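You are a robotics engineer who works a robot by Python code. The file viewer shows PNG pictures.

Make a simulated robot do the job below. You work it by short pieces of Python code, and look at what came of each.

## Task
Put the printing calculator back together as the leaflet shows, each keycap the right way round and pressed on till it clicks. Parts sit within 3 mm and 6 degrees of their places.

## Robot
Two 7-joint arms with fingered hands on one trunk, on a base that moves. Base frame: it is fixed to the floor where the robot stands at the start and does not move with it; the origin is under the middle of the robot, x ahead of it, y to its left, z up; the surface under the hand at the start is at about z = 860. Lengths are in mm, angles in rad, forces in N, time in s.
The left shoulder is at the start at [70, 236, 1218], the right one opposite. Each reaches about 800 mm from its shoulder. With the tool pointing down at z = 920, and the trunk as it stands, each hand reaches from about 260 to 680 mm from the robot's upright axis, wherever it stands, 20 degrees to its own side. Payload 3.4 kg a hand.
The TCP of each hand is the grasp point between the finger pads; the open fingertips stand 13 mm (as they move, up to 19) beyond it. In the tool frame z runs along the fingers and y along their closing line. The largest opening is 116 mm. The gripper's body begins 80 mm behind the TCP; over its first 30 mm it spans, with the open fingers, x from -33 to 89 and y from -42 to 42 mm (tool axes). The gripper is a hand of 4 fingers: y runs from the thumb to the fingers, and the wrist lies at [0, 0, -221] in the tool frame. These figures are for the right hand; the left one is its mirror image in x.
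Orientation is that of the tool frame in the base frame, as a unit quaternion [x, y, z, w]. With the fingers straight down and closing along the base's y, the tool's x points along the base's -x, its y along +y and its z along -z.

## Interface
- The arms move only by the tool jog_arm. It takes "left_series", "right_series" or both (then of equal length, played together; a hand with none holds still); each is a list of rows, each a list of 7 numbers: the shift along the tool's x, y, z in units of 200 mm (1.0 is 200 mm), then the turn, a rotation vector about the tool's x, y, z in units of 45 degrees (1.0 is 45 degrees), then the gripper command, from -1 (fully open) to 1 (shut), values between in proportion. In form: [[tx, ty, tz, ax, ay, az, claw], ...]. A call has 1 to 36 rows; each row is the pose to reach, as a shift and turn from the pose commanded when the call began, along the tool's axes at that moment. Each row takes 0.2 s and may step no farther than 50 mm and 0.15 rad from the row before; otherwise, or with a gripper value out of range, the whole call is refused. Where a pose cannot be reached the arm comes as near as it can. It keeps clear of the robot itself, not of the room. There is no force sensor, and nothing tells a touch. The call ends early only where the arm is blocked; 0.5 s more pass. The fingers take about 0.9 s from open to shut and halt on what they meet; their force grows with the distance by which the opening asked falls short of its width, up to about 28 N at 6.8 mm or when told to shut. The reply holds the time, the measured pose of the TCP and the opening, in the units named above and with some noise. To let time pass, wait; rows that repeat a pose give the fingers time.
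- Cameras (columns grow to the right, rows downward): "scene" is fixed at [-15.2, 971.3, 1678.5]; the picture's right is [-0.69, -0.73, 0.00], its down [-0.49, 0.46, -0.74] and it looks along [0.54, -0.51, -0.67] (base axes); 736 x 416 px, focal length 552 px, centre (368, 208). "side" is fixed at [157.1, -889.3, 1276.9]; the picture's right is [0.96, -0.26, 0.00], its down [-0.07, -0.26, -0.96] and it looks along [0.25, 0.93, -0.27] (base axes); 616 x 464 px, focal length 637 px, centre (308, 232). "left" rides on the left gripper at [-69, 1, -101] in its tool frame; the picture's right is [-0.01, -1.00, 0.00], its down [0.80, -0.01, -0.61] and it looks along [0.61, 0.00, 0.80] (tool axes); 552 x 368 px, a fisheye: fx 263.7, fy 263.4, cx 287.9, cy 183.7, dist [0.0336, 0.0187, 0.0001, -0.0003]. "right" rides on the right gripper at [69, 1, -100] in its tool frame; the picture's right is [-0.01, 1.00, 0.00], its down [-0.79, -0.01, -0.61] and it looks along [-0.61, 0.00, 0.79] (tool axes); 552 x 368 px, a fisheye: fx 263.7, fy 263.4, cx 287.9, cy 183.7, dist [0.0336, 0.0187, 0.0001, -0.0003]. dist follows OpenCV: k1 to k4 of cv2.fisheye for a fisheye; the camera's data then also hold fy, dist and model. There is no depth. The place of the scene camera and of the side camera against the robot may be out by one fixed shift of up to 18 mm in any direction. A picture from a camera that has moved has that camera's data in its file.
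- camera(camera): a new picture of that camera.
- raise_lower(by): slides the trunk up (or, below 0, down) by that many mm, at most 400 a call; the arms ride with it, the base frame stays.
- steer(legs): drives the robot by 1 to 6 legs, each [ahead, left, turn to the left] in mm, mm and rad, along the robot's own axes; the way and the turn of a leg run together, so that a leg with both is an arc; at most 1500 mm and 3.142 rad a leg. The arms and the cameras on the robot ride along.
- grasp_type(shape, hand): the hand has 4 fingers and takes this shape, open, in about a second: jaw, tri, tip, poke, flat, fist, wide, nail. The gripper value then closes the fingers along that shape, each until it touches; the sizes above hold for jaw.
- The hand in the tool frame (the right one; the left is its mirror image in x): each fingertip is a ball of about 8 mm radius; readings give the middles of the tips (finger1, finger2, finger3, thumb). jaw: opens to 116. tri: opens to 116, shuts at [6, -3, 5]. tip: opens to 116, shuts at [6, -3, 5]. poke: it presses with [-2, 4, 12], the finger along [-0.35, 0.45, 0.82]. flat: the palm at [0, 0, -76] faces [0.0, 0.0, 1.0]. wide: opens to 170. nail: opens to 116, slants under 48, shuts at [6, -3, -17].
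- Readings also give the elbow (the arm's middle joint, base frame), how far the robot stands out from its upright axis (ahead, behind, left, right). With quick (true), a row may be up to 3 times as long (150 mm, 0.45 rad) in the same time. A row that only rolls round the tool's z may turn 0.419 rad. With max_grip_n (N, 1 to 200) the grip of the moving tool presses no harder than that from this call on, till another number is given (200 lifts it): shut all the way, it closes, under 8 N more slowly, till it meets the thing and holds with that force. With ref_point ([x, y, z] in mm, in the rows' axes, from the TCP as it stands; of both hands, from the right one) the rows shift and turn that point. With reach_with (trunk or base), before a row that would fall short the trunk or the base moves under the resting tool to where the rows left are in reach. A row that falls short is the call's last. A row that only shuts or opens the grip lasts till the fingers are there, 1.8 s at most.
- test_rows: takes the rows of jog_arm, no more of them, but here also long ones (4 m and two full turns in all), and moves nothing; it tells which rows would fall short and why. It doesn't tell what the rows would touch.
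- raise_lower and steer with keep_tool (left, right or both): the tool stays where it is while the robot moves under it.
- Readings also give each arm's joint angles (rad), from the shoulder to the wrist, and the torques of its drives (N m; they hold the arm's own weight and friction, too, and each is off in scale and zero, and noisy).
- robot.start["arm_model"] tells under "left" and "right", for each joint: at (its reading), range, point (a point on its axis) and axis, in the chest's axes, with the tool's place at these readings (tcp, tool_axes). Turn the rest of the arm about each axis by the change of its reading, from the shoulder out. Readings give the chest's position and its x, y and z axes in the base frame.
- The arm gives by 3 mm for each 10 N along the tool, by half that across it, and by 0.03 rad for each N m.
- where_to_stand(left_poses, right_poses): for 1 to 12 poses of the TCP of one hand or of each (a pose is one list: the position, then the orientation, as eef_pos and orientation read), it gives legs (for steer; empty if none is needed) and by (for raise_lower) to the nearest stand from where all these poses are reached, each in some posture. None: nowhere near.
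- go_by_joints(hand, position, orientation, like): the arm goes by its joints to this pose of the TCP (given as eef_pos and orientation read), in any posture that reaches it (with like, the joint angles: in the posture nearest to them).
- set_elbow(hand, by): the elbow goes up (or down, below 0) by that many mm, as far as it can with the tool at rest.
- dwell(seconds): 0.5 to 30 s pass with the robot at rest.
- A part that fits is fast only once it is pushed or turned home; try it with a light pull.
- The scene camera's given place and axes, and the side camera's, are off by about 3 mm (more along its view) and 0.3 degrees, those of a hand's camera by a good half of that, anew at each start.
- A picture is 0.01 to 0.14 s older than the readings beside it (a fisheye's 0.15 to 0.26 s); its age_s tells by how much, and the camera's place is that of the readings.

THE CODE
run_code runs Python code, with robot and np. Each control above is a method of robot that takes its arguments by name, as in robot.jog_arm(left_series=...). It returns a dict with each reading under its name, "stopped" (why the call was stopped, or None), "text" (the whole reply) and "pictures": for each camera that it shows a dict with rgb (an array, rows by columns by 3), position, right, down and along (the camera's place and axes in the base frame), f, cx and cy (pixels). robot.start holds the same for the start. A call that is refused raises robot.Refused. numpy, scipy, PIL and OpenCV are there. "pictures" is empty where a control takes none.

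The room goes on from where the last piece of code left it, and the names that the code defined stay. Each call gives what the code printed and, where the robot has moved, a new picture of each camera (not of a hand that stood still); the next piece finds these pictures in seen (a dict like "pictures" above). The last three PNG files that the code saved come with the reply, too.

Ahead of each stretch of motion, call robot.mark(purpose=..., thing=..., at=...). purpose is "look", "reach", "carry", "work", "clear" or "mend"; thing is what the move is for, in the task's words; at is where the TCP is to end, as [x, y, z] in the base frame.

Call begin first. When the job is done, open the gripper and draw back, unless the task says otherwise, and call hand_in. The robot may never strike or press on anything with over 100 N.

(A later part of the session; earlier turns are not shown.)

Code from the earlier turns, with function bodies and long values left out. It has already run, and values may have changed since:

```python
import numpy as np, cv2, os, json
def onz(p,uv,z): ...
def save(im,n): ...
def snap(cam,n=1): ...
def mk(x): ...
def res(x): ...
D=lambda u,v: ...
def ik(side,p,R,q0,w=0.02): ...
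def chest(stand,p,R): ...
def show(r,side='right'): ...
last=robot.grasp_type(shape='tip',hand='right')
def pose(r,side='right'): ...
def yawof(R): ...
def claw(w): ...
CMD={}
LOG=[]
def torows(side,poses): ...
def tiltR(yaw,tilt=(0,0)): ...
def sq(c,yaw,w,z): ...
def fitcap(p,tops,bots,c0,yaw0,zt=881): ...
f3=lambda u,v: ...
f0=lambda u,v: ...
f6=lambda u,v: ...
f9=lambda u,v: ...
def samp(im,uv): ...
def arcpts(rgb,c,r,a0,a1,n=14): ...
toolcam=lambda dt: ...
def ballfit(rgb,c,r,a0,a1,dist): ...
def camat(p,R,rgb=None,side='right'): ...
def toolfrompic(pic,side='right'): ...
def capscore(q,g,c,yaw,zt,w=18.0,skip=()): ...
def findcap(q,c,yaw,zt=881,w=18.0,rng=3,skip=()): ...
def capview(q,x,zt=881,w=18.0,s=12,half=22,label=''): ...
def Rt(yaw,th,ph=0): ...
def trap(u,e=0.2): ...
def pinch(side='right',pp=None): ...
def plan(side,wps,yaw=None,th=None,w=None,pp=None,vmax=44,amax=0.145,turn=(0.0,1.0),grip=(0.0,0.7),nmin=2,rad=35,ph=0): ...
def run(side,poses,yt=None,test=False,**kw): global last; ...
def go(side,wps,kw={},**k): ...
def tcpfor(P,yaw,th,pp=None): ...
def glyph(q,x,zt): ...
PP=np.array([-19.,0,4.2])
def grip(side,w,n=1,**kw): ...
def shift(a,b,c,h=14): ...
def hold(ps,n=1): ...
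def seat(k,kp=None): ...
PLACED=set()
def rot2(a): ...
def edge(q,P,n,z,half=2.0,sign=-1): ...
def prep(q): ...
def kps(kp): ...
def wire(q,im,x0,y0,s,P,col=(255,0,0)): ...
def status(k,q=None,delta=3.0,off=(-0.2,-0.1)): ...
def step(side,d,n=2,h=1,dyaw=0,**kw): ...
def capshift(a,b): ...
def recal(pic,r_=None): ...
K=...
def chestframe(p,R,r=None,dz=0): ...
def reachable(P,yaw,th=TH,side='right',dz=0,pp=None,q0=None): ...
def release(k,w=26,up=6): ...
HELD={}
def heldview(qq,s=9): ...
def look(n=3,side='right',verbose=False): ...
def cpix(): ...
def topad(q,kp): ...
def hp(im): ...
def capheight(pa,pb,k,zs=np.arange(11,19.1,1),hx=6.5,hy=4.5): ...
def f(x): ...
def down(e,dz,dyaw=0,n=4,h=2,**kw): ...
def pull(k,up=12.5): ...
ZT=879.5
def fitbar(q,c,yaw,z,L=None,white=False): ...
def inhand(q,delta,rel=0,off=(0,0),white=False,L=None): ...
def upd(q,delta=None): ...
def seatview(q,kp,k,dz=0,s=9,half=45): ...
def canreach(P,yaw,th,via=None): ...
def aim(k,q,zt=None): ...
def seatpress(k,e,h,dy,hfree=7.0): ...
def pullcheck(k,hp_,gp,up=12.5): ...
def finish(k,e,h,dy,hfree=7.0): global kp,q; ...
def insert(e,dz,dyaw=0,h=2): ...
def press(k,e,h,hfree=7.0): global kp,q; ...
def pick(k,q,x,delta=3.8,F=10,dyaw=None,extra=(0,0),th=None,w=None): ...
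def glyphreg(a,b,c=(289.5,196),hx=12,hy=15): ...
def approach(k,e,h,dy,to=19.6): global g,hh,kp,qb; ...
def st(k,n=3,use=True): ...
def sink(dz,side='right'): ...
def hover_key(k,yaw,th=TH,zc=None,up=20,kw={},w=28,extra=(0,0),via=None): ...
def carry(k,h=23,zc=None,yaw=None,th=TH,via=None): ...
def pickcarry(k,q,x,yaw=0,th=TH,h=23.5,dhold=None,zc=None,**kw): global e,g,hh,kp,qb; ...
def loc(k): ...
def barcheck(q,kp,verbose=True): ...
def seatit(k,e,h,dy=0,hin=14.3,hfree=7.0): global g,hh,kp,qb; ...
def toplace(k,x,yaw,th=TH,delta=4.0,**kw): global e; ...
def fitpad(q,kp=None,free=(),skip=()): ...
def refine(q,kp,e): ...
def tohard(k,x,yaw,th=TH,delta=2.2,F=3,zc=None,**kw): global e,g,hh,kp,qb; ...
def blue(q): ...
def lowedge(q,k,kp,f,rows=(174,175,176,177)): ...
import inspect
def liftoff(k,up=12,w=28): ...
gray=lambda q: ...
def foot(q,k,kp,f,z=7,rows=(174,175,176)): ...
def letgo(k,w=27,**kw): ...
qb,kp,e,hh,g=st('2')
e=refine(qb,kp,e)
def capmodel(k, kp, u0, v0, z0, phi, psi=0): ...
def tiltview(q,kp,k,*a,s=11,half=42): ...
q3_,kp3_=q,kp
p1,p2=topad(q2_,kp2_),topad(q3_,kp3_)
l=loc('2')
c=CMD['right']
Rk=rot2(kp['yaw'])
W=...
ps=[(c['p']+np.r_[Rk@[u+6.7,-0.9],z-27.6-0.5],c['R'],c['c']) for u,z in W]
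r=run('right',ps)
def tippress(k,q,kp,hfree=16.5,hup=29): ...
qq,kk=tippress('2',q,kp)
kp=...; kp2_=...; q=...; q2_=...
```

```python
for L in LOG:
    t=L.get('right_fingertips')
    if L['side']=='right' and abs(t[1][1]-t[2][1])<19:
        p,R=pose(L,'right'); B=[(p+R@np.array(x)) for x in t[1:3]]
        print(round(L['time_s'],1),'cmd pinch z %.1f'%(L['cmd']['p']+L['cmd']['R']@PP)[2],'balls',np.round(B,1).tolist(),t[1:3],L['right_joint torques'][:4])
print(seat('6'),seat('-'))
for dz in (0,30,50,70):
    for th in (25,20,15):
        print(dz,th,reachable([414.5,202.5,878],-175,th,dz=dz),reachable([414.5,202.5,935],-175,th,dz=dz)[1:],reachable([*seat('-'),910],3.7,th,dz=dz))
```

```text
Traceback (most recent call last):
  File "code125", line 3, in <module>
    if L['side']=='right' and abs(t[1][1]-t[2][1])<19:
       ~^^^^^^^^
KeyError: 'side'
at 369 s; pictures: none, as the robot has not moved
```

```python
for L in LOG:
    t=L.get('right_fingertips')
    if L.get('side')=='right' and abs(t[1][1]-t[2][1])<19:
        p,R=pose(L,'right'); B=[(p+R@np.array(x)) for x in t[1:3]]
        print(round(L['time_s'],1),'cmd pinch z %.1f'%(L['cmd']['p']+L['cmd']['R']@PP)[2],'balls',np.round(B,1).tolist(),t[1:3],L['right_joint torques'][:4])
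print(seat('6'),seat('-'))
for dz in (0,30,50,70):
    for th in (25,20,15):
        print(dz,th,reachable([414.5,202.5,878],-175,th,dz=dz),reachable([414.5,202.5,935],-175,th,dz=dz)[1:],reachable([*seat('-'),910],3.7,th,dz=dz))
```

```text
74.0 cmd pinch z 906.9 balls [[471.7, 430.0, 912.5], [472.0, 417.8, 911.7]] [[-18.2, 3.7, 2.7], [-18.3, -8.5, 3.6]] [13.23, 0.2, 3.98, 0.85]
296.8 cmd pinch z 906.1 balls [[445.3, 405.4, 911.4], [446.5, 394.4, 911.7]] [[-18.9, 7.3, 3.9], [-19.1, -3.7, 3.6]] [10.75, -0.35, 2.85, 1.55]
336.1 cmd pinch z 906.3 balls [[499.2, 455.6, 912.1], [498.1, 444.0, 911.3]] [[-19.6, 3.1, 2.8], [-18.5, -8.4, 4.4]] [10.4, -2.33, 3.18, 3.08]
366.6 cmd pinch z 918.8 balls [[450.8, 451.1, 918.3], [440.4, 451.3, 918.6]] [[-19.2, 5.3, 5.3], [-18.4, -5.0, 5.3]] [13.32, -0.23, 5.62, 2.84]
367.8 cmd pinch z 906.3 balls [[451.6, 452.0, 913.2], [440.4, 451.9, 913.0]] [[-18.8, 6.1, 5.0], [-18.4, -5.0, 5.3]] [7.58, 0.04, 0.1, 1.43]
[472.83644734 424.69181704] [501.50934203 399.47545112]
0 25 (array([-0.49, -0.4 , -0.2 ,  2.51, -0.4 , -1.62,  1.33]), np.float64(10.4), 235) (np.float64(28.9), 235) (array([ 1.36,  0.13, -1.57,  1.22,  1.77, -1.68, -0.48]), np.float64(0.0), 506)
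0 20 (array([ 1.1 ,  1.14, -1.64,  2.51,  0.7 , -1.39,  3.  ]), np.float64(0.0), 235) (np.float64(16.7), 235) (array([ 1.39,  0.17, -1.6 ,  1.34,  1.73, -1.61, -0.41]), np.float64(0.0), 489)
0 15 (array([ 1.32,  1.1 , -1.81,  2.46,  0.87, -1.33,  3.  ]), np.float64(0.0), 249) (np.float64(4.1), 235) (array([ 1.42,  0.2 , -1.63,  1.44,  1.68, -1.55, -0.35]), np.float64(0.0), 472)
30 25 (array([ 0.8 ,  1.13, -1.52,  2.49,  0.42, -1.37,  3.  ]), np.float64(0.0), 240) (np.float64(21.0), 235) (array([ 1.31,  0.11, -1.6 ,  1.18,  1.74, -1.64, -0.51]), np.float64(0.0), 512)
30 20 (array([ 1.  ,  1.11, -1.64,  2.45,  0.6 , -1.34,  3.  ]), np.float64(0.0), 251) (np.float64(9.4), 235) (array([ 1.34,  0.15, -1.63,  1.3 ,  1.69, -1.57, -0.44]), np.float64(0.0), 495)
30 15 (array([ 1.2 ,  1.08, -1.8 ,  2.4 ,  0.77, -1.3 ,  3.  ]), np.float64(0.0), 264) (np.float64(0.0), 238) (array([ 1.37,  0.19, -1.66,  1.4 ,  1.64, -1.5 , -0.37]), np.float64(0.0), 478)
50 25 (array([ 0.74,  1.11, -1.52,  2.44,  0.36, -1.33,  3.  ]), np.float64(0.0), 254) (np.float64(13.5), 235) (array([ 1.28,  0.09, -1.62,  1.14,  1.71, -1.61, -0.54]), np.float64(0.0), 517)
50 20 (array([ 0.93,  1.09, -1.64,  2.4 ,  0.54, -1.31,  3.  ]), np.float64(0.0), 263) (np.float64(2.7), 235) (array([ 1.31,  0.14, -1.65,  1.26,  1.67, -1.54, -0.47]), np.float64(0.0), 500)
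50 15 (array([ 1.13,  1.06, -1.79,  2.36,  0.71, -1.27,  3.  ]), np.float64(0.0), 275) (np.float64(0.0), 246) (array([ 1.34,  0.18, -1.68,  1.37,  1.62, -1.47, -0.39]), np.float64(0.0), 483)
70 25 (array([ 0.69,  1.09, -1.52,  2.39,  0.31, -1.3 ,  3.  ]), np.float64(0.0), 268) (np.float64(4.2), 235) (array([ 1.25,  0.07, -1.63,  1.09,  1.69, -1.58, -0.57]), np.float64(0.0), 523)
70 20 (array([ 0.87,  1.07, -1.64,  2.35,  0.48, -1.28,  3.  ]), np.float64(0.0), 276) (np.float64(0.0), 241) (array([ 1.27,  0.12, -1.67,  1.22,  1.65, -1.51, -0.49]), np.float64(0.0), 506)
70 15 (array([ 1.07,  1.04, -1.78,  2.31,  0.66, -1.24,  3.  ]), np.float64(0.0), 288) (np.float64(0.0), 255) (array([ 1.3 ,  0.16, -1.7 ,  1.34,  1.59, -1.44, -0.41]), np.float64(0.0), 489)
at 369 s; pictures: none, as the robot has not moved
```

```python
PLACED.add('2')
robot.mark(purpose='reach',thing='keycap -',at=tcpfor([414.5,202.5,ZT-2],-175,25))
r=robot.raise_lower(by=70); last=r; print(r['text'][:600])
for s_ in('right','left'): CMD[s_]['p']=CMD[s_]['p']+[0,0,70]
print(CMD['right']['p'],pose(r,'right')[0],CMD['left']['p'],pose(r,'left')[0])
q=look(3); kp=fitpad(q); print(kps(kp)); qhi,kphi=q,kp
T=np.array([414.5,202.5,ZT+20]); p0=pinch()
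ps,yt=plan('right',[[T[0]+8,T[1]+35,930],T+[0,0,9]],yaw=-175,th=25,w=28,turn=(0.0,0.97),rad=45)
print(len(ps),run('right',ps,yt,test=True))
```

```text
time_s: 370.4
left_eef_pos: [420.3, 696.3, 1227.7]
left_orientation: [-0.024, 1.0, -0.001, -0.001]
left_width: 115.9
left_shape: jaw
left_fingertips: [[-19.0, 66.4, 4.7], [18.9, 66.4, 4.9], [19.6, -66.0, 4.9], [-18.9, -65.3, 5.0]]
left_joint angles: [1.785, 1.344, -1.23, 2.101, -1.225, 2.011, -0.726]
left_joint torques: [6.23, -1.35, 5.2, -1.53, 0.03, 0.15, -0.02]
left_elbow: [209.6, 872.5, 1312.8]
right_eef_pos: [444.7, 465.5, 1000.4]
right_orientation: [0.673, 0.708, 0.148, -0.155]
right_width: 28.1
right_shape: tip
right_fingertips: [[18.8, 22.0, 5.0], [-17.8, 22.5, 4.7], [-18.6, -22.2, 3.8
[ 445.46358929  466.68388679 1000.13623968] [ 444.7  465.5 1000.4] [ 421.5  696.3 1229.8] [ 420.3  696.3 1227.7]
c [458.85 437.1 ] yaw 3.58 z 890.67 n (1, 133, 139, 4) rms 0.15
13 every row is in reach
at 370 s; pictures: scene, right, left, side
```

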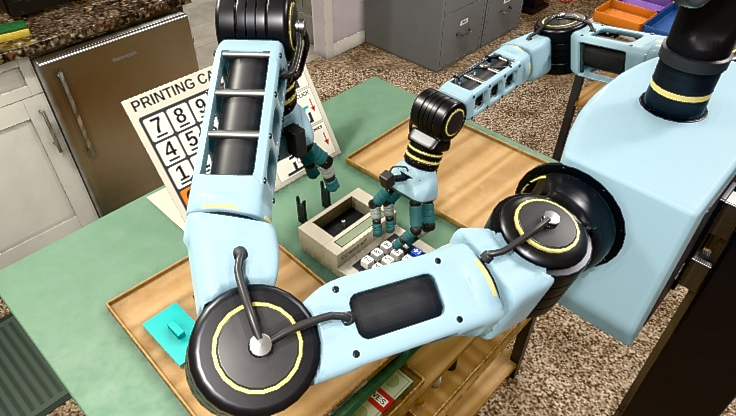

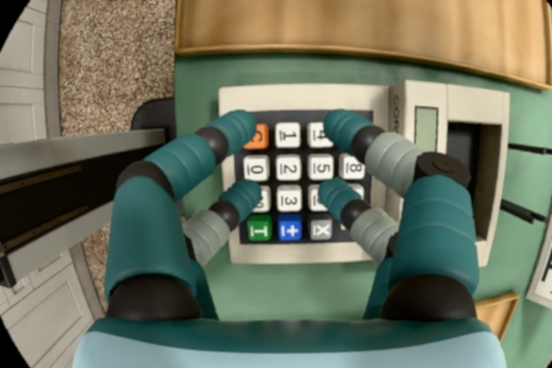

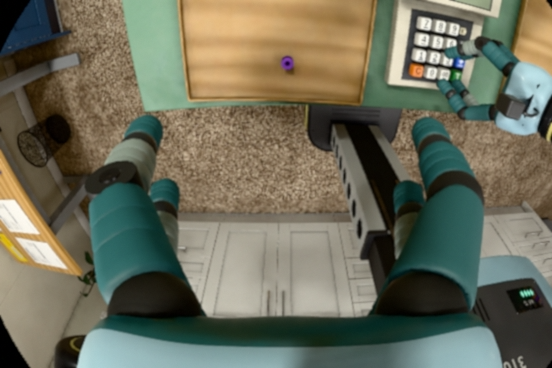

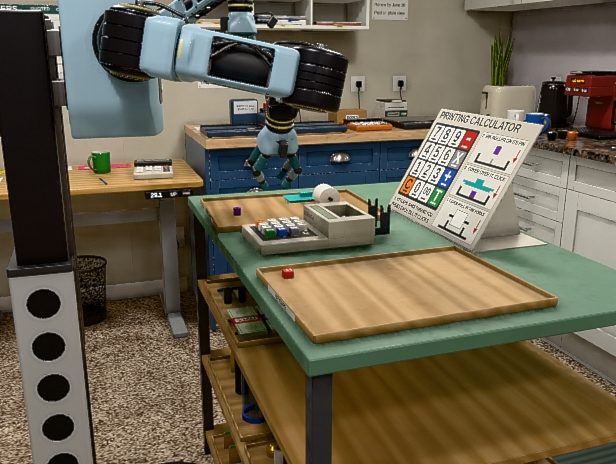

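```python
QW=[(q2_,kp2_),(q3_,kp3_),(qhi,kphi)]
Lhi=snap('left',5); Lhi['last']=dict((k,v) for k,v in last.items() if k not in('pictures','text')); SC_hi=snap('scene',6); SD_hi=snap('side',6)
run('right',ps,yt); r=sink(9); print(r['right_joint angles'],r['right_fingertips'])
q=look(3); qa=q; x=aim('-',q); save(capview(q,x),'a.png')
```

```text
t 374.3 rows 13 tcp [428.9 201.6 922.1] err [-1.  -2.2  1.8] rot err [ 0.03 -0.09  0.17] w 28.2 chest z 1282.3
t 375.3 rows 5 tcp [429.7 203.3 911.4] err [-0.2 -0.5  0.1] rot err [ 0.03 -0.09  0.17] w 28.2 chest z 1282.3
[0.789, 1.126, -1.562, 2.454, 0.372, -1.33, 3.016] [[18.8, 22.0, 5.0], [-17.8, 22.5, 4.7], [-18.6, -22.2, 3.8], [18.9, -21.7, 4.4]]
- edges [ 412.03  201.77 -174.43] bar [ 413.76  201.69 -173.56    9.82    0.97    0.01] pinch [414.17 202.76 898.94] tool yaw -174.77
at 375 s; pictures: scene, right, side, a.png
```

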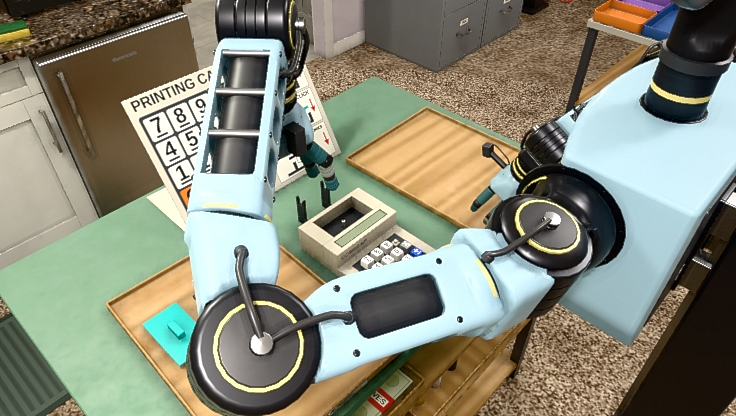

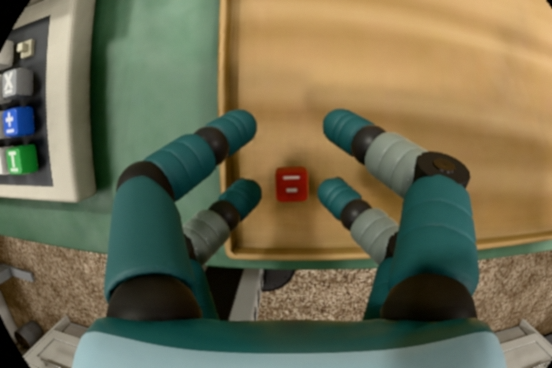

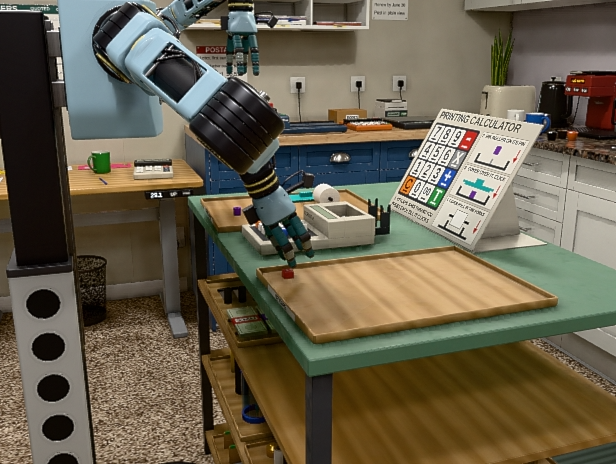

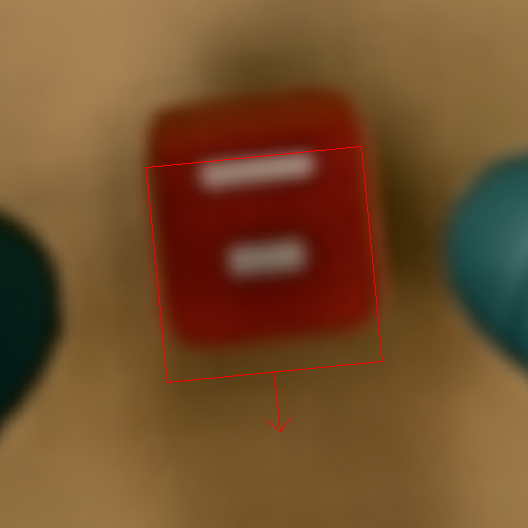

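```python
x=np.array([413.8,201.7,-174.0]); K['-']=tuple(x)
s_=seat('-'); T=np.array([*s_,918.8]); u=(T[:2]-x[:2])/np.linalg.norm(T[:2]-x[:2])
sv=dict(CMD['right']); ps,yt=None,None
CMD['right']['p']=sv['p']-[0,0,21]
ps,yt=plan('right',[[x[0],x[1],934],[*(T[:2]-u*4),946],T+[0,0,11]],yaw=3.7,th=25,turn=(0.1,0.93),rad=28)
CMD['right'].update(sv)
t=run('right',[(sv['p']-[0,0,21],sv['R'],sv['c'])]+ps,yt,test=True); print(len(ps),t)
if 'every row is in reach' in t: tohard('-',x,3.7,delta=1.3,zc=942)
```

```text
29 every row is in reach
t 378.4 rows 6 tcp [429.3 202.1 890.7] err [-0.2 -0.9  0.1] rot err [ 0.01  0.13 -0.02] w 3.5 chest z 1283.7
[[19.2, 8.6, 5.1], [-19.1, 13.9, 5.0], [-18.9, -17.2, 4.5], [18.6, -4.6, 4.0]]
held - pinch [414.34 200.62 878.65] delta 0.8 off [ 0.93 -1.1 ] rel yaw 0.61 bar [9.61 0.82 0.01] edges-bar [-1.92  0.03 -1.01]
t 385.0 rows 29 tcp [484.7 400.  942.3] err [-1.2 -0.3  0.7] rot err [-0.23  0.06  0.15] w 2.9 chest z 1283.9
t 386.1 rows 5 tcp [484.9 398.9 931.6] err [-1.  -1.4  1. ] rot err [-0.28  0.06 -0.07] w 2.9 chest z 1283.9
[[-18.7, 13.1, 3.5], [-18.9, -17.2, 4.5]]
c [458.48 436.48] yaw 3.72 z 890.94 n (0, 131, 134, 8) rms 0.08 | need xy [-0.21  0.16] pinch over base 28.35 tool yaw-pad -0.67 cmd z 918.80
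   bar [0.94, -1.52, 0.08, 9.28, 0.71, 0.02] reg (array([-0.755, -0.59 ,  0.975, -0.012]), np.float64(0.943)) oreg [ 0.76 -1.48] need yaw 0.27
   caps vs grid {'0': [0.17, -0.05], '00': [0.18, -0.0], '1': [0.08, -0.13], '2': [0.07, -0.02], '3': [0.07, 0.0], '4': [0.08, -0.14], '5': [0.01, -0.13], 'C': [0.18, -0.13]}
   need [-0.19  0.13]
at 386 s; pictures: scene, right, side, a.png
```

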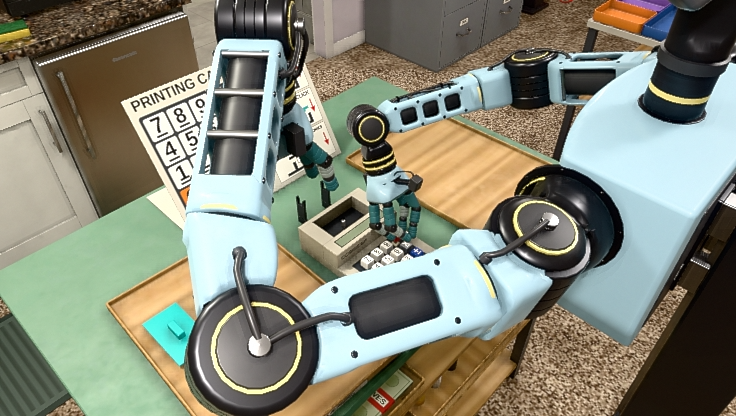

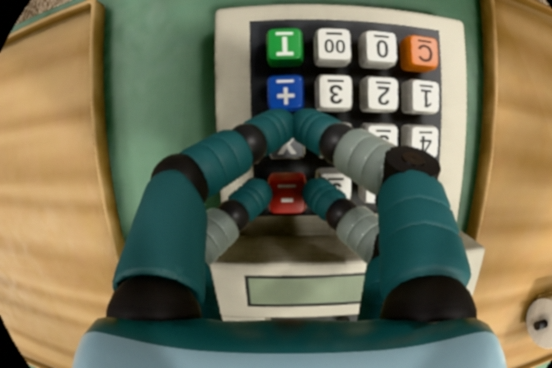

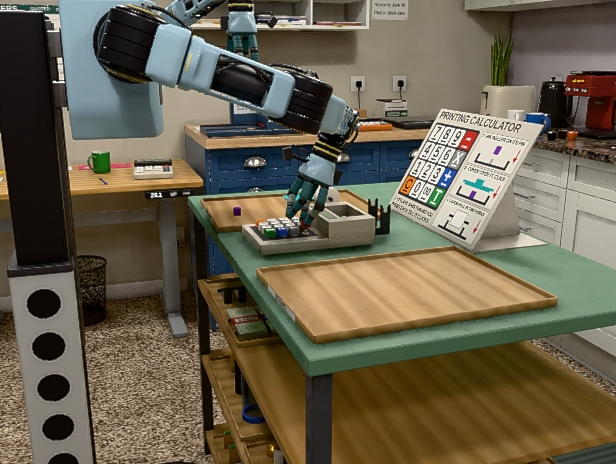

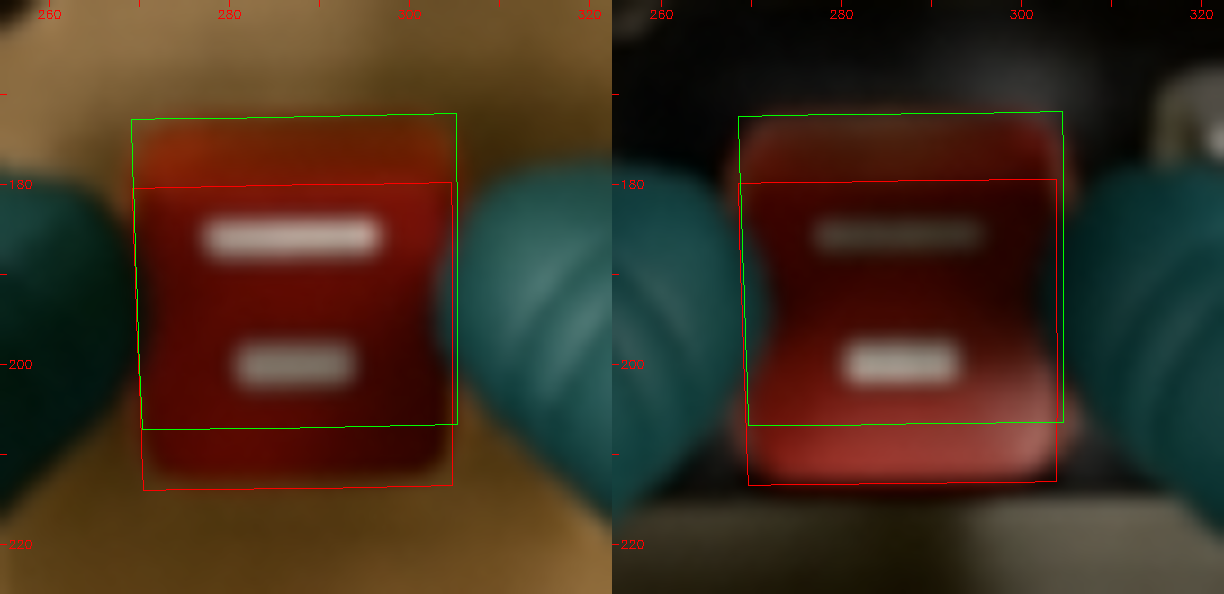

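```python
pa,pb=topad(q2_,kp2_),topad(qb,kp)
for k in ['2','3','1']:
    o=capheight(pa,pb,k); zz=[np.polyval(np.polyfit(o[:,j],o[:,0],1),0) for j in (1,2)]; print(k,'height from x, y parallax',np.round(zz,2),o[4])
e=approach('-',e*0.8,hh,HELD['dy'],to=20.2); e=refine(qb,kp,e); print(last['right_fingertips'][1:3],last['right_joint torques'])
red=lambda q:q['rgb'][...,0]-q['rgb'][...,2]*0.8
foot(qb,'-',kp,red,z=hh+HELD['delta']-15)
save(np.hstack([heldview(qb),seatview(qb,kp,'-',dz=hh+HELD['delta']-15.1,half=33)]),'a.png')
```

```text
2 height from x, y parallax [15.49 15.03] [15.   -0.05  0.    0.99]
3 height from x, y parallax [15.31 14.93] [15.   -0.05 -0.05  0.99]
1 height from x, y parallax [15.55 15.06] [15.   -0.05  0.05  0.97]
t 387.2 rows 5 tcp [484.7 401.  923.3] err [-1.   0.7  0.8] rot err [-0.16  0.18  0.22] w 2.9 chest z 1283.9
c [458.81 438.19] yaw 3.73 z 890.62 n (0, 115, 116, 5) rms 0.08 | need xy [0.69 0.6 ] pinch over base 19.94 tool yaw-pad -0.18 cmd z 910.65
   bar [0.94, -1.69, 0.14, 9.16, 0.72, 0.02] reg (array([-1.165, -0.582,  0.978,  0.224]), np.float64(0.943)) oreg [ 0.76 -1.69] need yaw -0.11
   caps vs grid {'0': [0.21, -0.13], '00': [0.22, -0.05], '2': [0.1, -0.19], '3': [0.18, -0.12], '5': [0.13, -0.16], 'C': [0.18, -0.12]}
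   need [0.74 0.55]
[[-18.7, 13.3, 4.2], [-18.9, -17.2, 4.5]] [15.46, -1.18, 4.38, 3.78, 0.56, 0.18, 0.13]
   low edge [(174, 286.7, 35.4), (175, 286.7, 36.5), (176, 286.8, 37.3)] axis at [[287.5 191.2]]
   foot row 171.8 wanted [[287.3 173.5]]
at 387 s; pictures: scene, right, side, a.png
```

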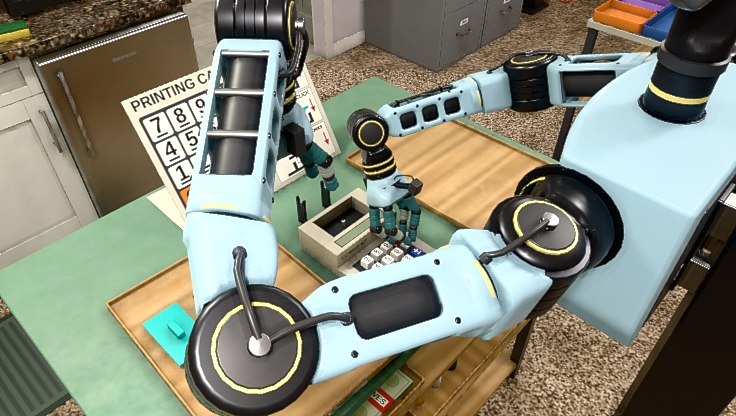

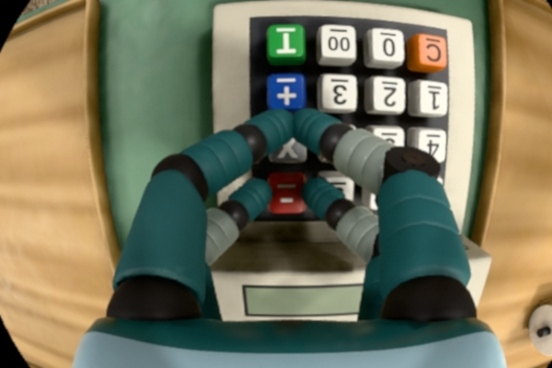

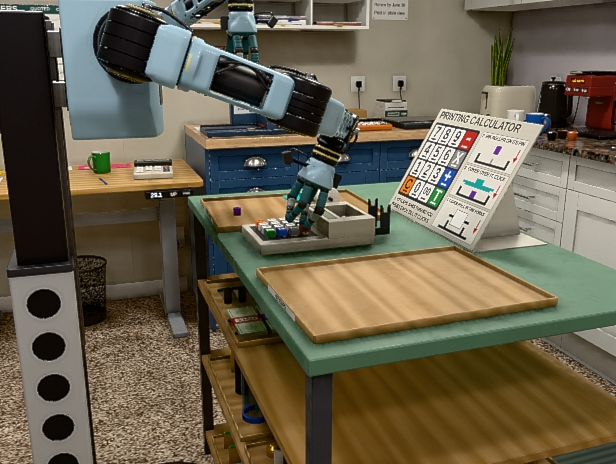

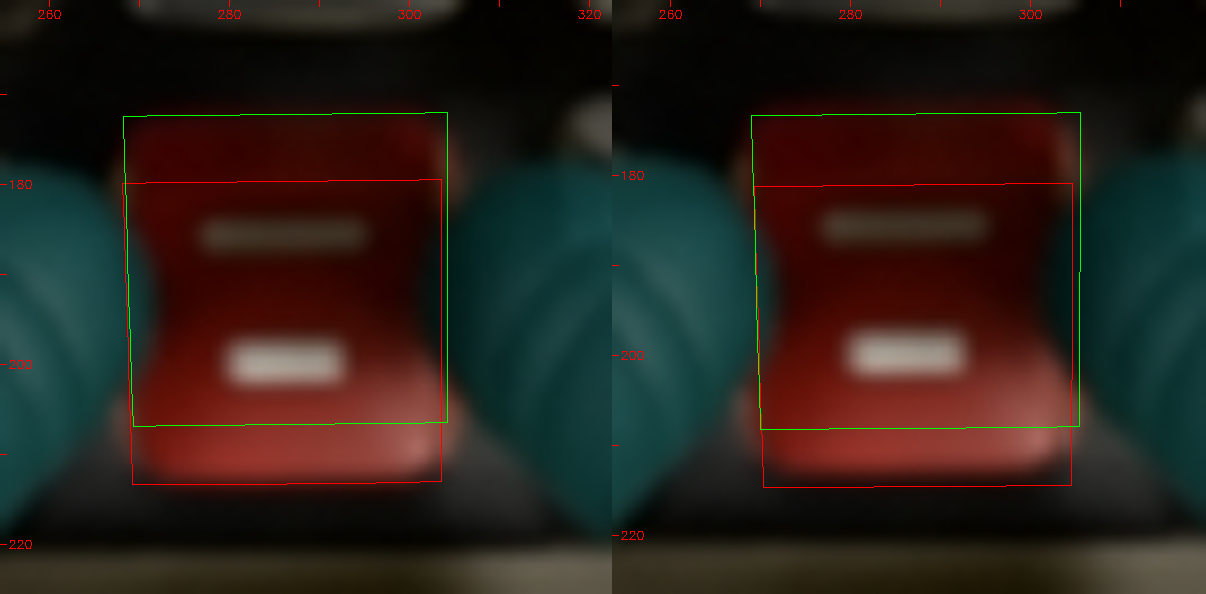

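```python
r=step('right',[0.75,0.4,0.1],n=2,h=2); print(r['right_fingertips'][1:3],r['right_joint torques'])
qb,kp,e,hh,g=st('-'); e=refine(qb,kp,e); foot(qb,'-',kp,red,z=hh+HELD['delta']-15)
save(np.hstack([heldview(qb),seatview(qb,kp,'-',dz=hh+HELD['delta']-15.1,half=33)]),'a.png')
```

```text
t 388.2 rows 4 tcp [484.9 401.2 922.9] err [-1.6  0.5  0.3] rot err [-0.16  0.18  0.22] w 2.9 chest z 1283.9
[[-18.7, 13.3, 4.2], [-18.9, -17.2, 4.5]] [15.9, -1.41, 4.44, 3.07, 0.41, 0.31, 0.14]
c [458.94 438.12] yaw 3.70 z 890.53 n (0, 115, 116, 6) rms 0.09 | need xy [0.59 0.4 ] pinch over base 19.62 tool yaw-pad -0.15 cmd z 910.75
   bar [0.94, -1.79, -0.11, 9.22, 0.7, 0.02] reg (array([-1.343, -0.574,  0.979,  0.625]), np.float64(0.945)) oreg [ 0.77 -1.78] need yaw 0.20
   caps vs grid {'0': [0.22, -0.05], '00': [0.21, -0.07], '1': [0.07, -0.05], '2': [0.19, -0.19], '3': [0.16, -0.05], '4': [0.06, -0.29], '5': [0.13, -0.11], 'C': [0.2, -0.13]}
   need [0.64 0.36]
   low edge [(174, 286.8, 35.2), (175, 286.7, 36.3), (176, 286.7, 37.3)] axis at [[287.  191.1]]
   foot row 171.8 wanted [[286.8 173.3]]
at 388 s; pictures: scene, side, a.png
```

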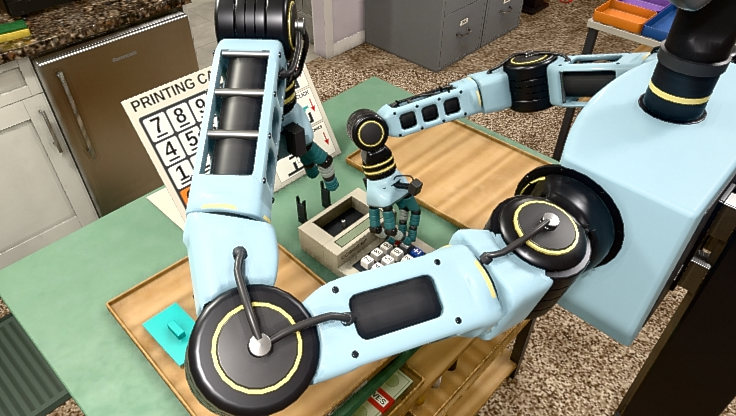

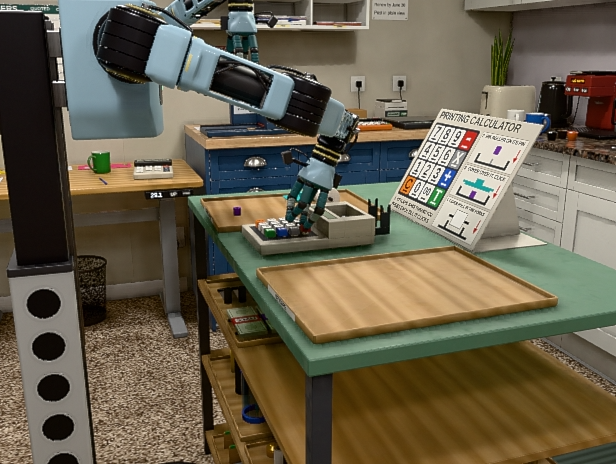

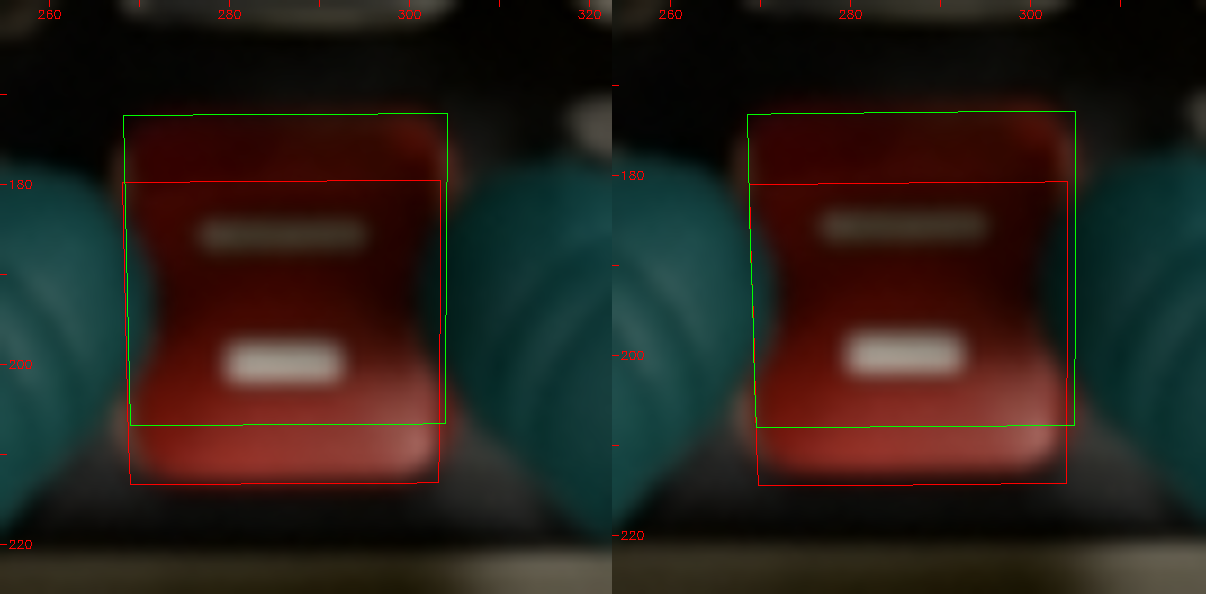

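```python
r=step('right',[0.7,0.1,0.4],n=2,h=2); print(r['right_fingertips'][1:3],r['right_joint torques'])
qb,kp,e,hh,g=st('-'); e=refine(qb,kp,e); foot(qb,'-',kp,red,z=hh+HELD['delta']-15)
save(np.hstack([heldview(qb),seatview(qb,kp,'-',dz=hh+HELD['delta']-15.1,half=33)]),'b.png')
if abs(e[0])<0.42 and -0.2<e[1]<0.6: q,kp=letgo('-')
```

```text
t 389.1 rows 4 tcp [486.5 400.3 922.5] err [-0.7 -0.5 -0.5] rot err [-0.16  0.18  0.22] w 2.9 chest z 1283.9
[[-18.7, 13.3, 4.2], [-18.9, -17.2, 4.5]] [15.26, -1.62, 4.7, 2.84, 0.45, 0.31, 0.1]
c [459.24 438.1 ] yaw 3.72 z 890.50 n (0, 113, 114, 8) rms 0.09 | need xy [-0.54  0.59] pinch over base 20.23 tool yaw-pad -0.17 cmd z 911.15
   bar [0.94, -1.77, 0.05, 9.15, 0.7, 0.01] reg (array([-1.34 , -0.619,  0.973,  0.481]), np.float64(0.94)) oreg [ 0.74 -1.78] need yaw 0.07
   caps vs grid {'0': [0.2, -0.02], '00': [0.18, 0.02], '1': [0.06, -0.05], '2': [0.16, -0.11], '3': [0.13, 0.02], '4': [0.04, -0.22], '5': [0.13, -0.09], 'C': [0.18, -0.13]}
   need [-0.5   0.57]
   low edge [(174, 286.6, 35.1), (175, 286.6, 36.2), (176, 286.7, 37.2)] axis at [[287.4 189.1]]
   foot row 171.8 wanted [[287.2 171.3]]
at 389 s; pictures: scene, side, b.png
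```

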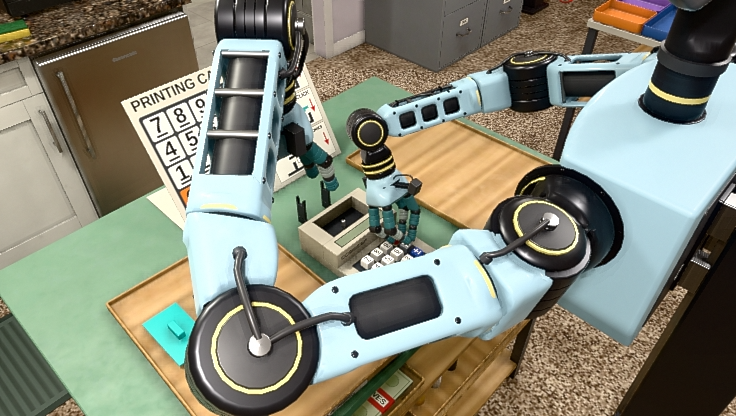

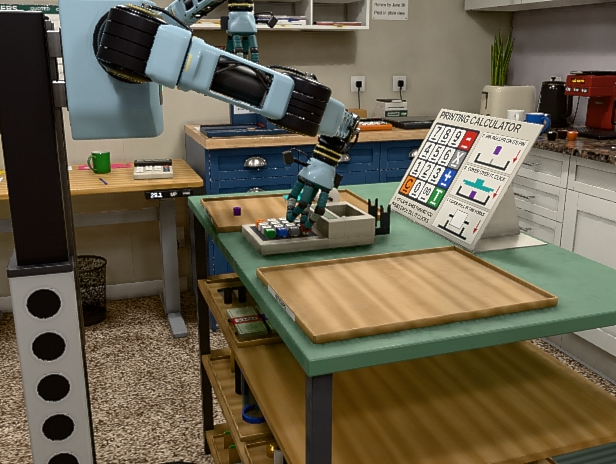

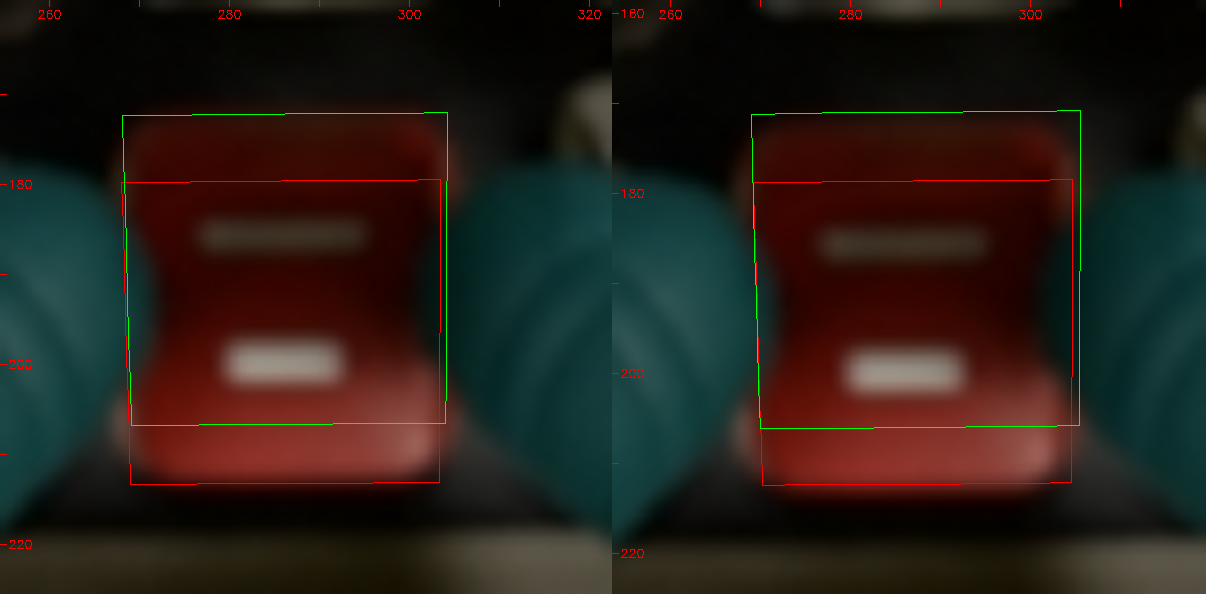

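```python
r=step('right',[-0.3,0.4,-0.6],n=2,h=2); print(r['right_fingertips'][1:3],r['right_joint torques'])
qb,kp,e,hh,g=st('-'); e=refine(qb,kp,e); foot(qb,'-',kp,red,z=hh+HELD['delta']-15)
save(np.hstack([heldview(qb),seatview(qb,kp,'-',dz=hh+HELD['delta']-15.1,half=33)]),'b.png')
if -0.55<e[0]<0.4 and -0.2<e[1]<0.65: q,kp=letgo('-')
```

```text
t 390.0 rows 4 tcp [486.4 400.4 922.3] err [-0.5 -0.8 -0.1] rot err [-0.16  0.18  0.22] w 2.9 chest z 1283.9
[[-18.7, 13.3, 4.2], [-18.9, -17.2, 4.5]] [15.51, -1.08, 5.02, 3.61, 0.54, 0.25, 0.13]
c [459.   438.06] yaw 3.74 z 890.89 n (0, 115, 116, 6) rms 0.08 | need xy [-0.7   0.53] pinch over base 19.64 tool yaw-pad -0.19 cmd z 910.55
   bar [0.95, -1.86, 0.02, 9.08, 0.73, 0.01] reg (array([-1.425, -0.581,  0.976,  0.402]), np.float64(0.935)) oreg [ 0.76 -1.82] need yaw 0.06
   caps vs grid {'0': [0.21, -0.12], '00': [0.23, 0.02], '1': [0.22, -0.19], '2': [0.13, -0.07], '3': [0.12, -0.04], '4': [0.15, -0.22], '5': [0.04, -0.1], 'C': [0.19, -0.09]}
   need [-0.65  0.5 ]
   low edge [(174, 286.7, 34.9), (175, 286.6, 36.0), (176, 286.6, 37.0)] axis at [[287.2 188.8]]
   foot row 171.7 wanted [[287. 171.]]
at 390 s; pictures: scene, side, b.png
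```

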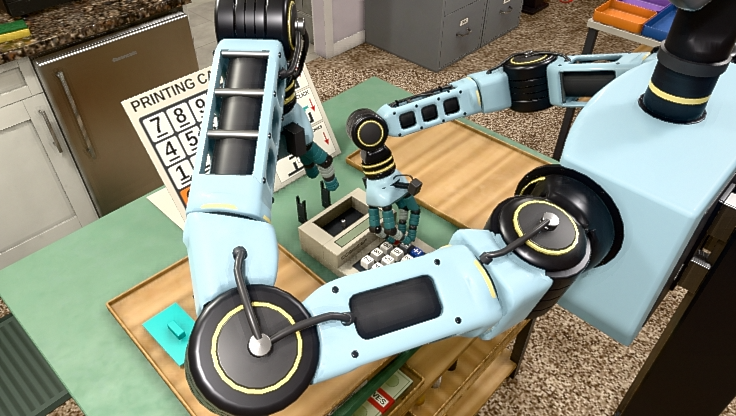

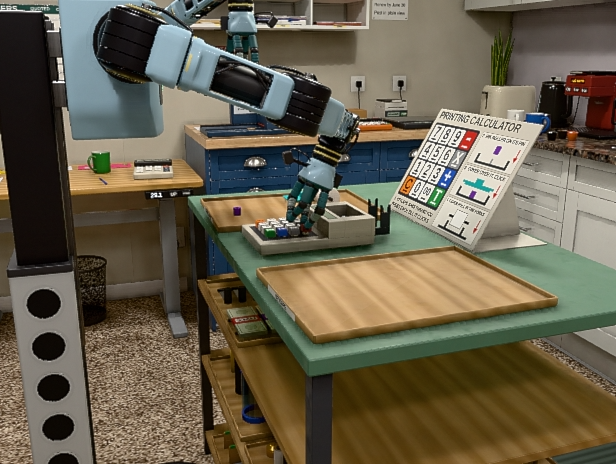

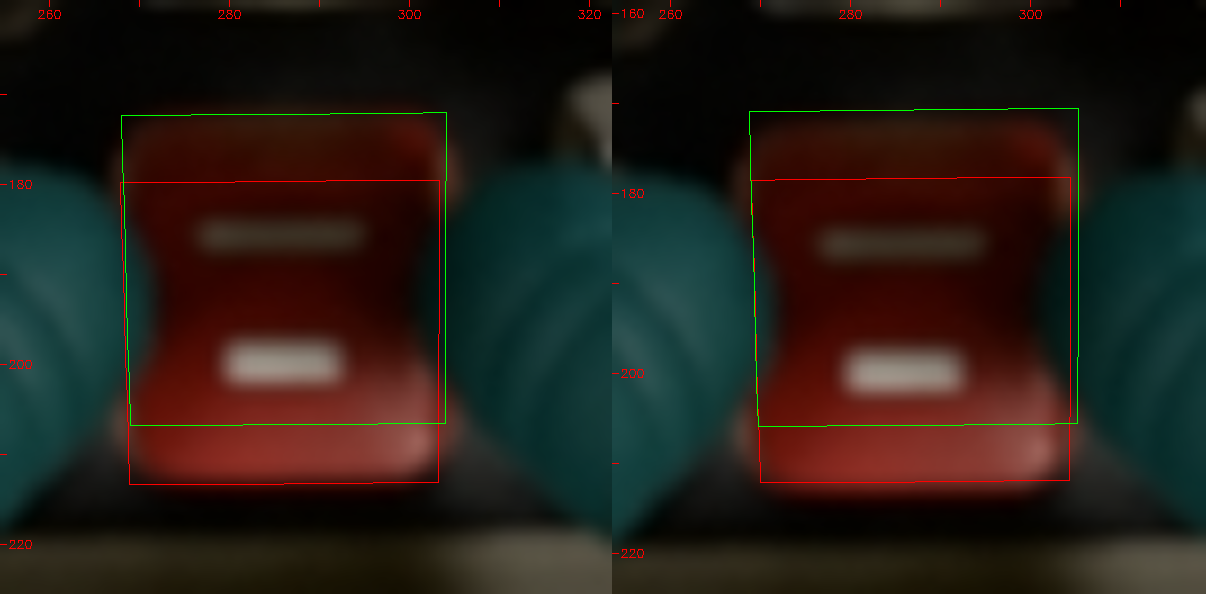

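```python
q,kp=letgo('-',w=25)
```

```text
t 391.7 rows 2 tcp [485.3 398.1 923.9] err [-1.6 -3.1  1.5] rot err [-0.43  0.06  0.05] w 26.5 chest z 1282.6
[[-19.3, 16.7, 3.4], [-19.2, -20.9, 3.8]] [15.04, -2.97, 5.13, 4.76, 1.06, 1.19, 0.12]
c [457.96 437.06] yaw 3.64 z 891.52 n (0, 117, 118, 6) rms 0.08 h 19.84398947792795
[ 2.065 -4.343  0.965 -1.545] 0.971 dist 135.75129533678756
at 392 s; pictures: scene, right, side, a.png
```

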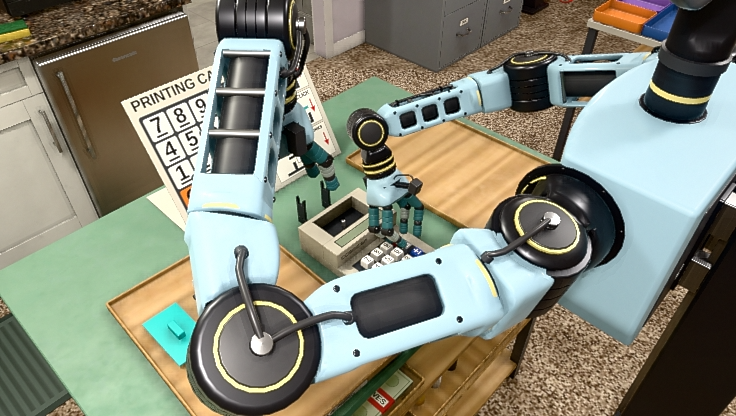

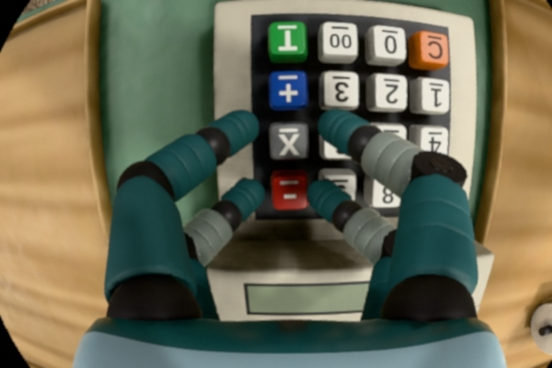

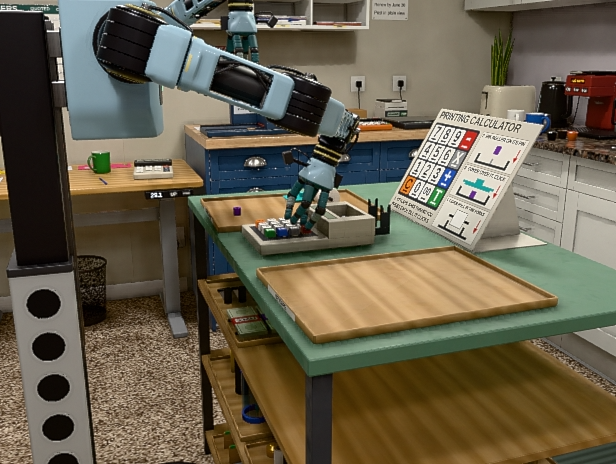

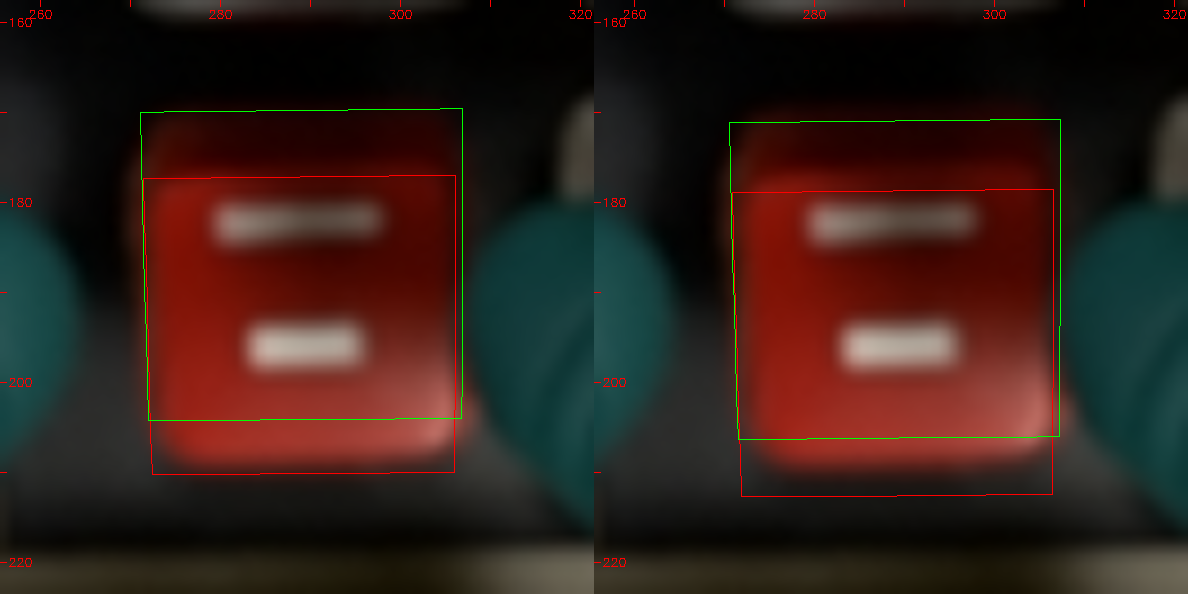

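```python
qq,kk=tippress('-',q,kp,hfree=16.8)
if qq is not None:
    q,kp=liftoff('-'); qm,kpm=q,kp
    save(np.hstack([seatview(q,kp,'-',dz=0,half=33),seatview(q,kp,'X',dz=0,half=33)]),'a.png')
```

```text
shift [ 0.17 -0.23  0.  ] h 19.8
t 394.4 rows 4 tcp [486.1 401.1 929.9] err [-1.   0.1 -0.7] rot err [-0.26  0.06  0.25] w 0.1 chest z 1283.2
[[-18.7, 5.9, 4.6], [-19.1, -4.9, 4.6]]
t 395.6 rows 5 tcp [485.4 398.9 923.9] err [-1.7 -2.1  5.5] rot err [-0.37 -0.16  0.28] w 0.1 chest z 1281.8
[[-19.2, 6.9, 4.2], [-18.9, -4.0, 2.8]] [10.39, -0.95, 2.41, 0.82, -1.0, 1.47, 0.02]
pressed: h 20.87 xy err [-0.03 -1.82]
t 396.9 rows 5 tcp [486.  399.5 930.4] err [-1.1 -1.5 -0. ] rot err [-0.26  0.06  0.25] w 26.9 chest z 1282.8
c [458.6  437.59] yaw 3.72 z 890.46 n (0, 138, 138, 6) rms 0.09 h 27.36
   top at 15.1 bar [ 0.06 -0.11  1.94  9.41  0.85  0.02]
   top at 16.1 bar [-0.14 -0.09  1.94  9.36  0.84  0.02]
   top at 17.1 bar [-0.34 -0.07  1.94  9.29  0.83  0.02]
   fitted caps vs grid {'0': [0.23, -0.05, 0.68, 8.59], '00': [0.15, -0.08, -0.67, 8.71], '1': [0.08, -0.13, 0.43, 8.55], '2': [0.12, -0.14, -0.6, 8.61], '3': [0.13, -0.05, -0.17, 8.71], '4': [0.11, -0.24, 0.3, 8.62], 'C': [0.21, -0.09, 0.03, 8.61]}
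at 397 s; pictures: scene, right, side, a.png
```

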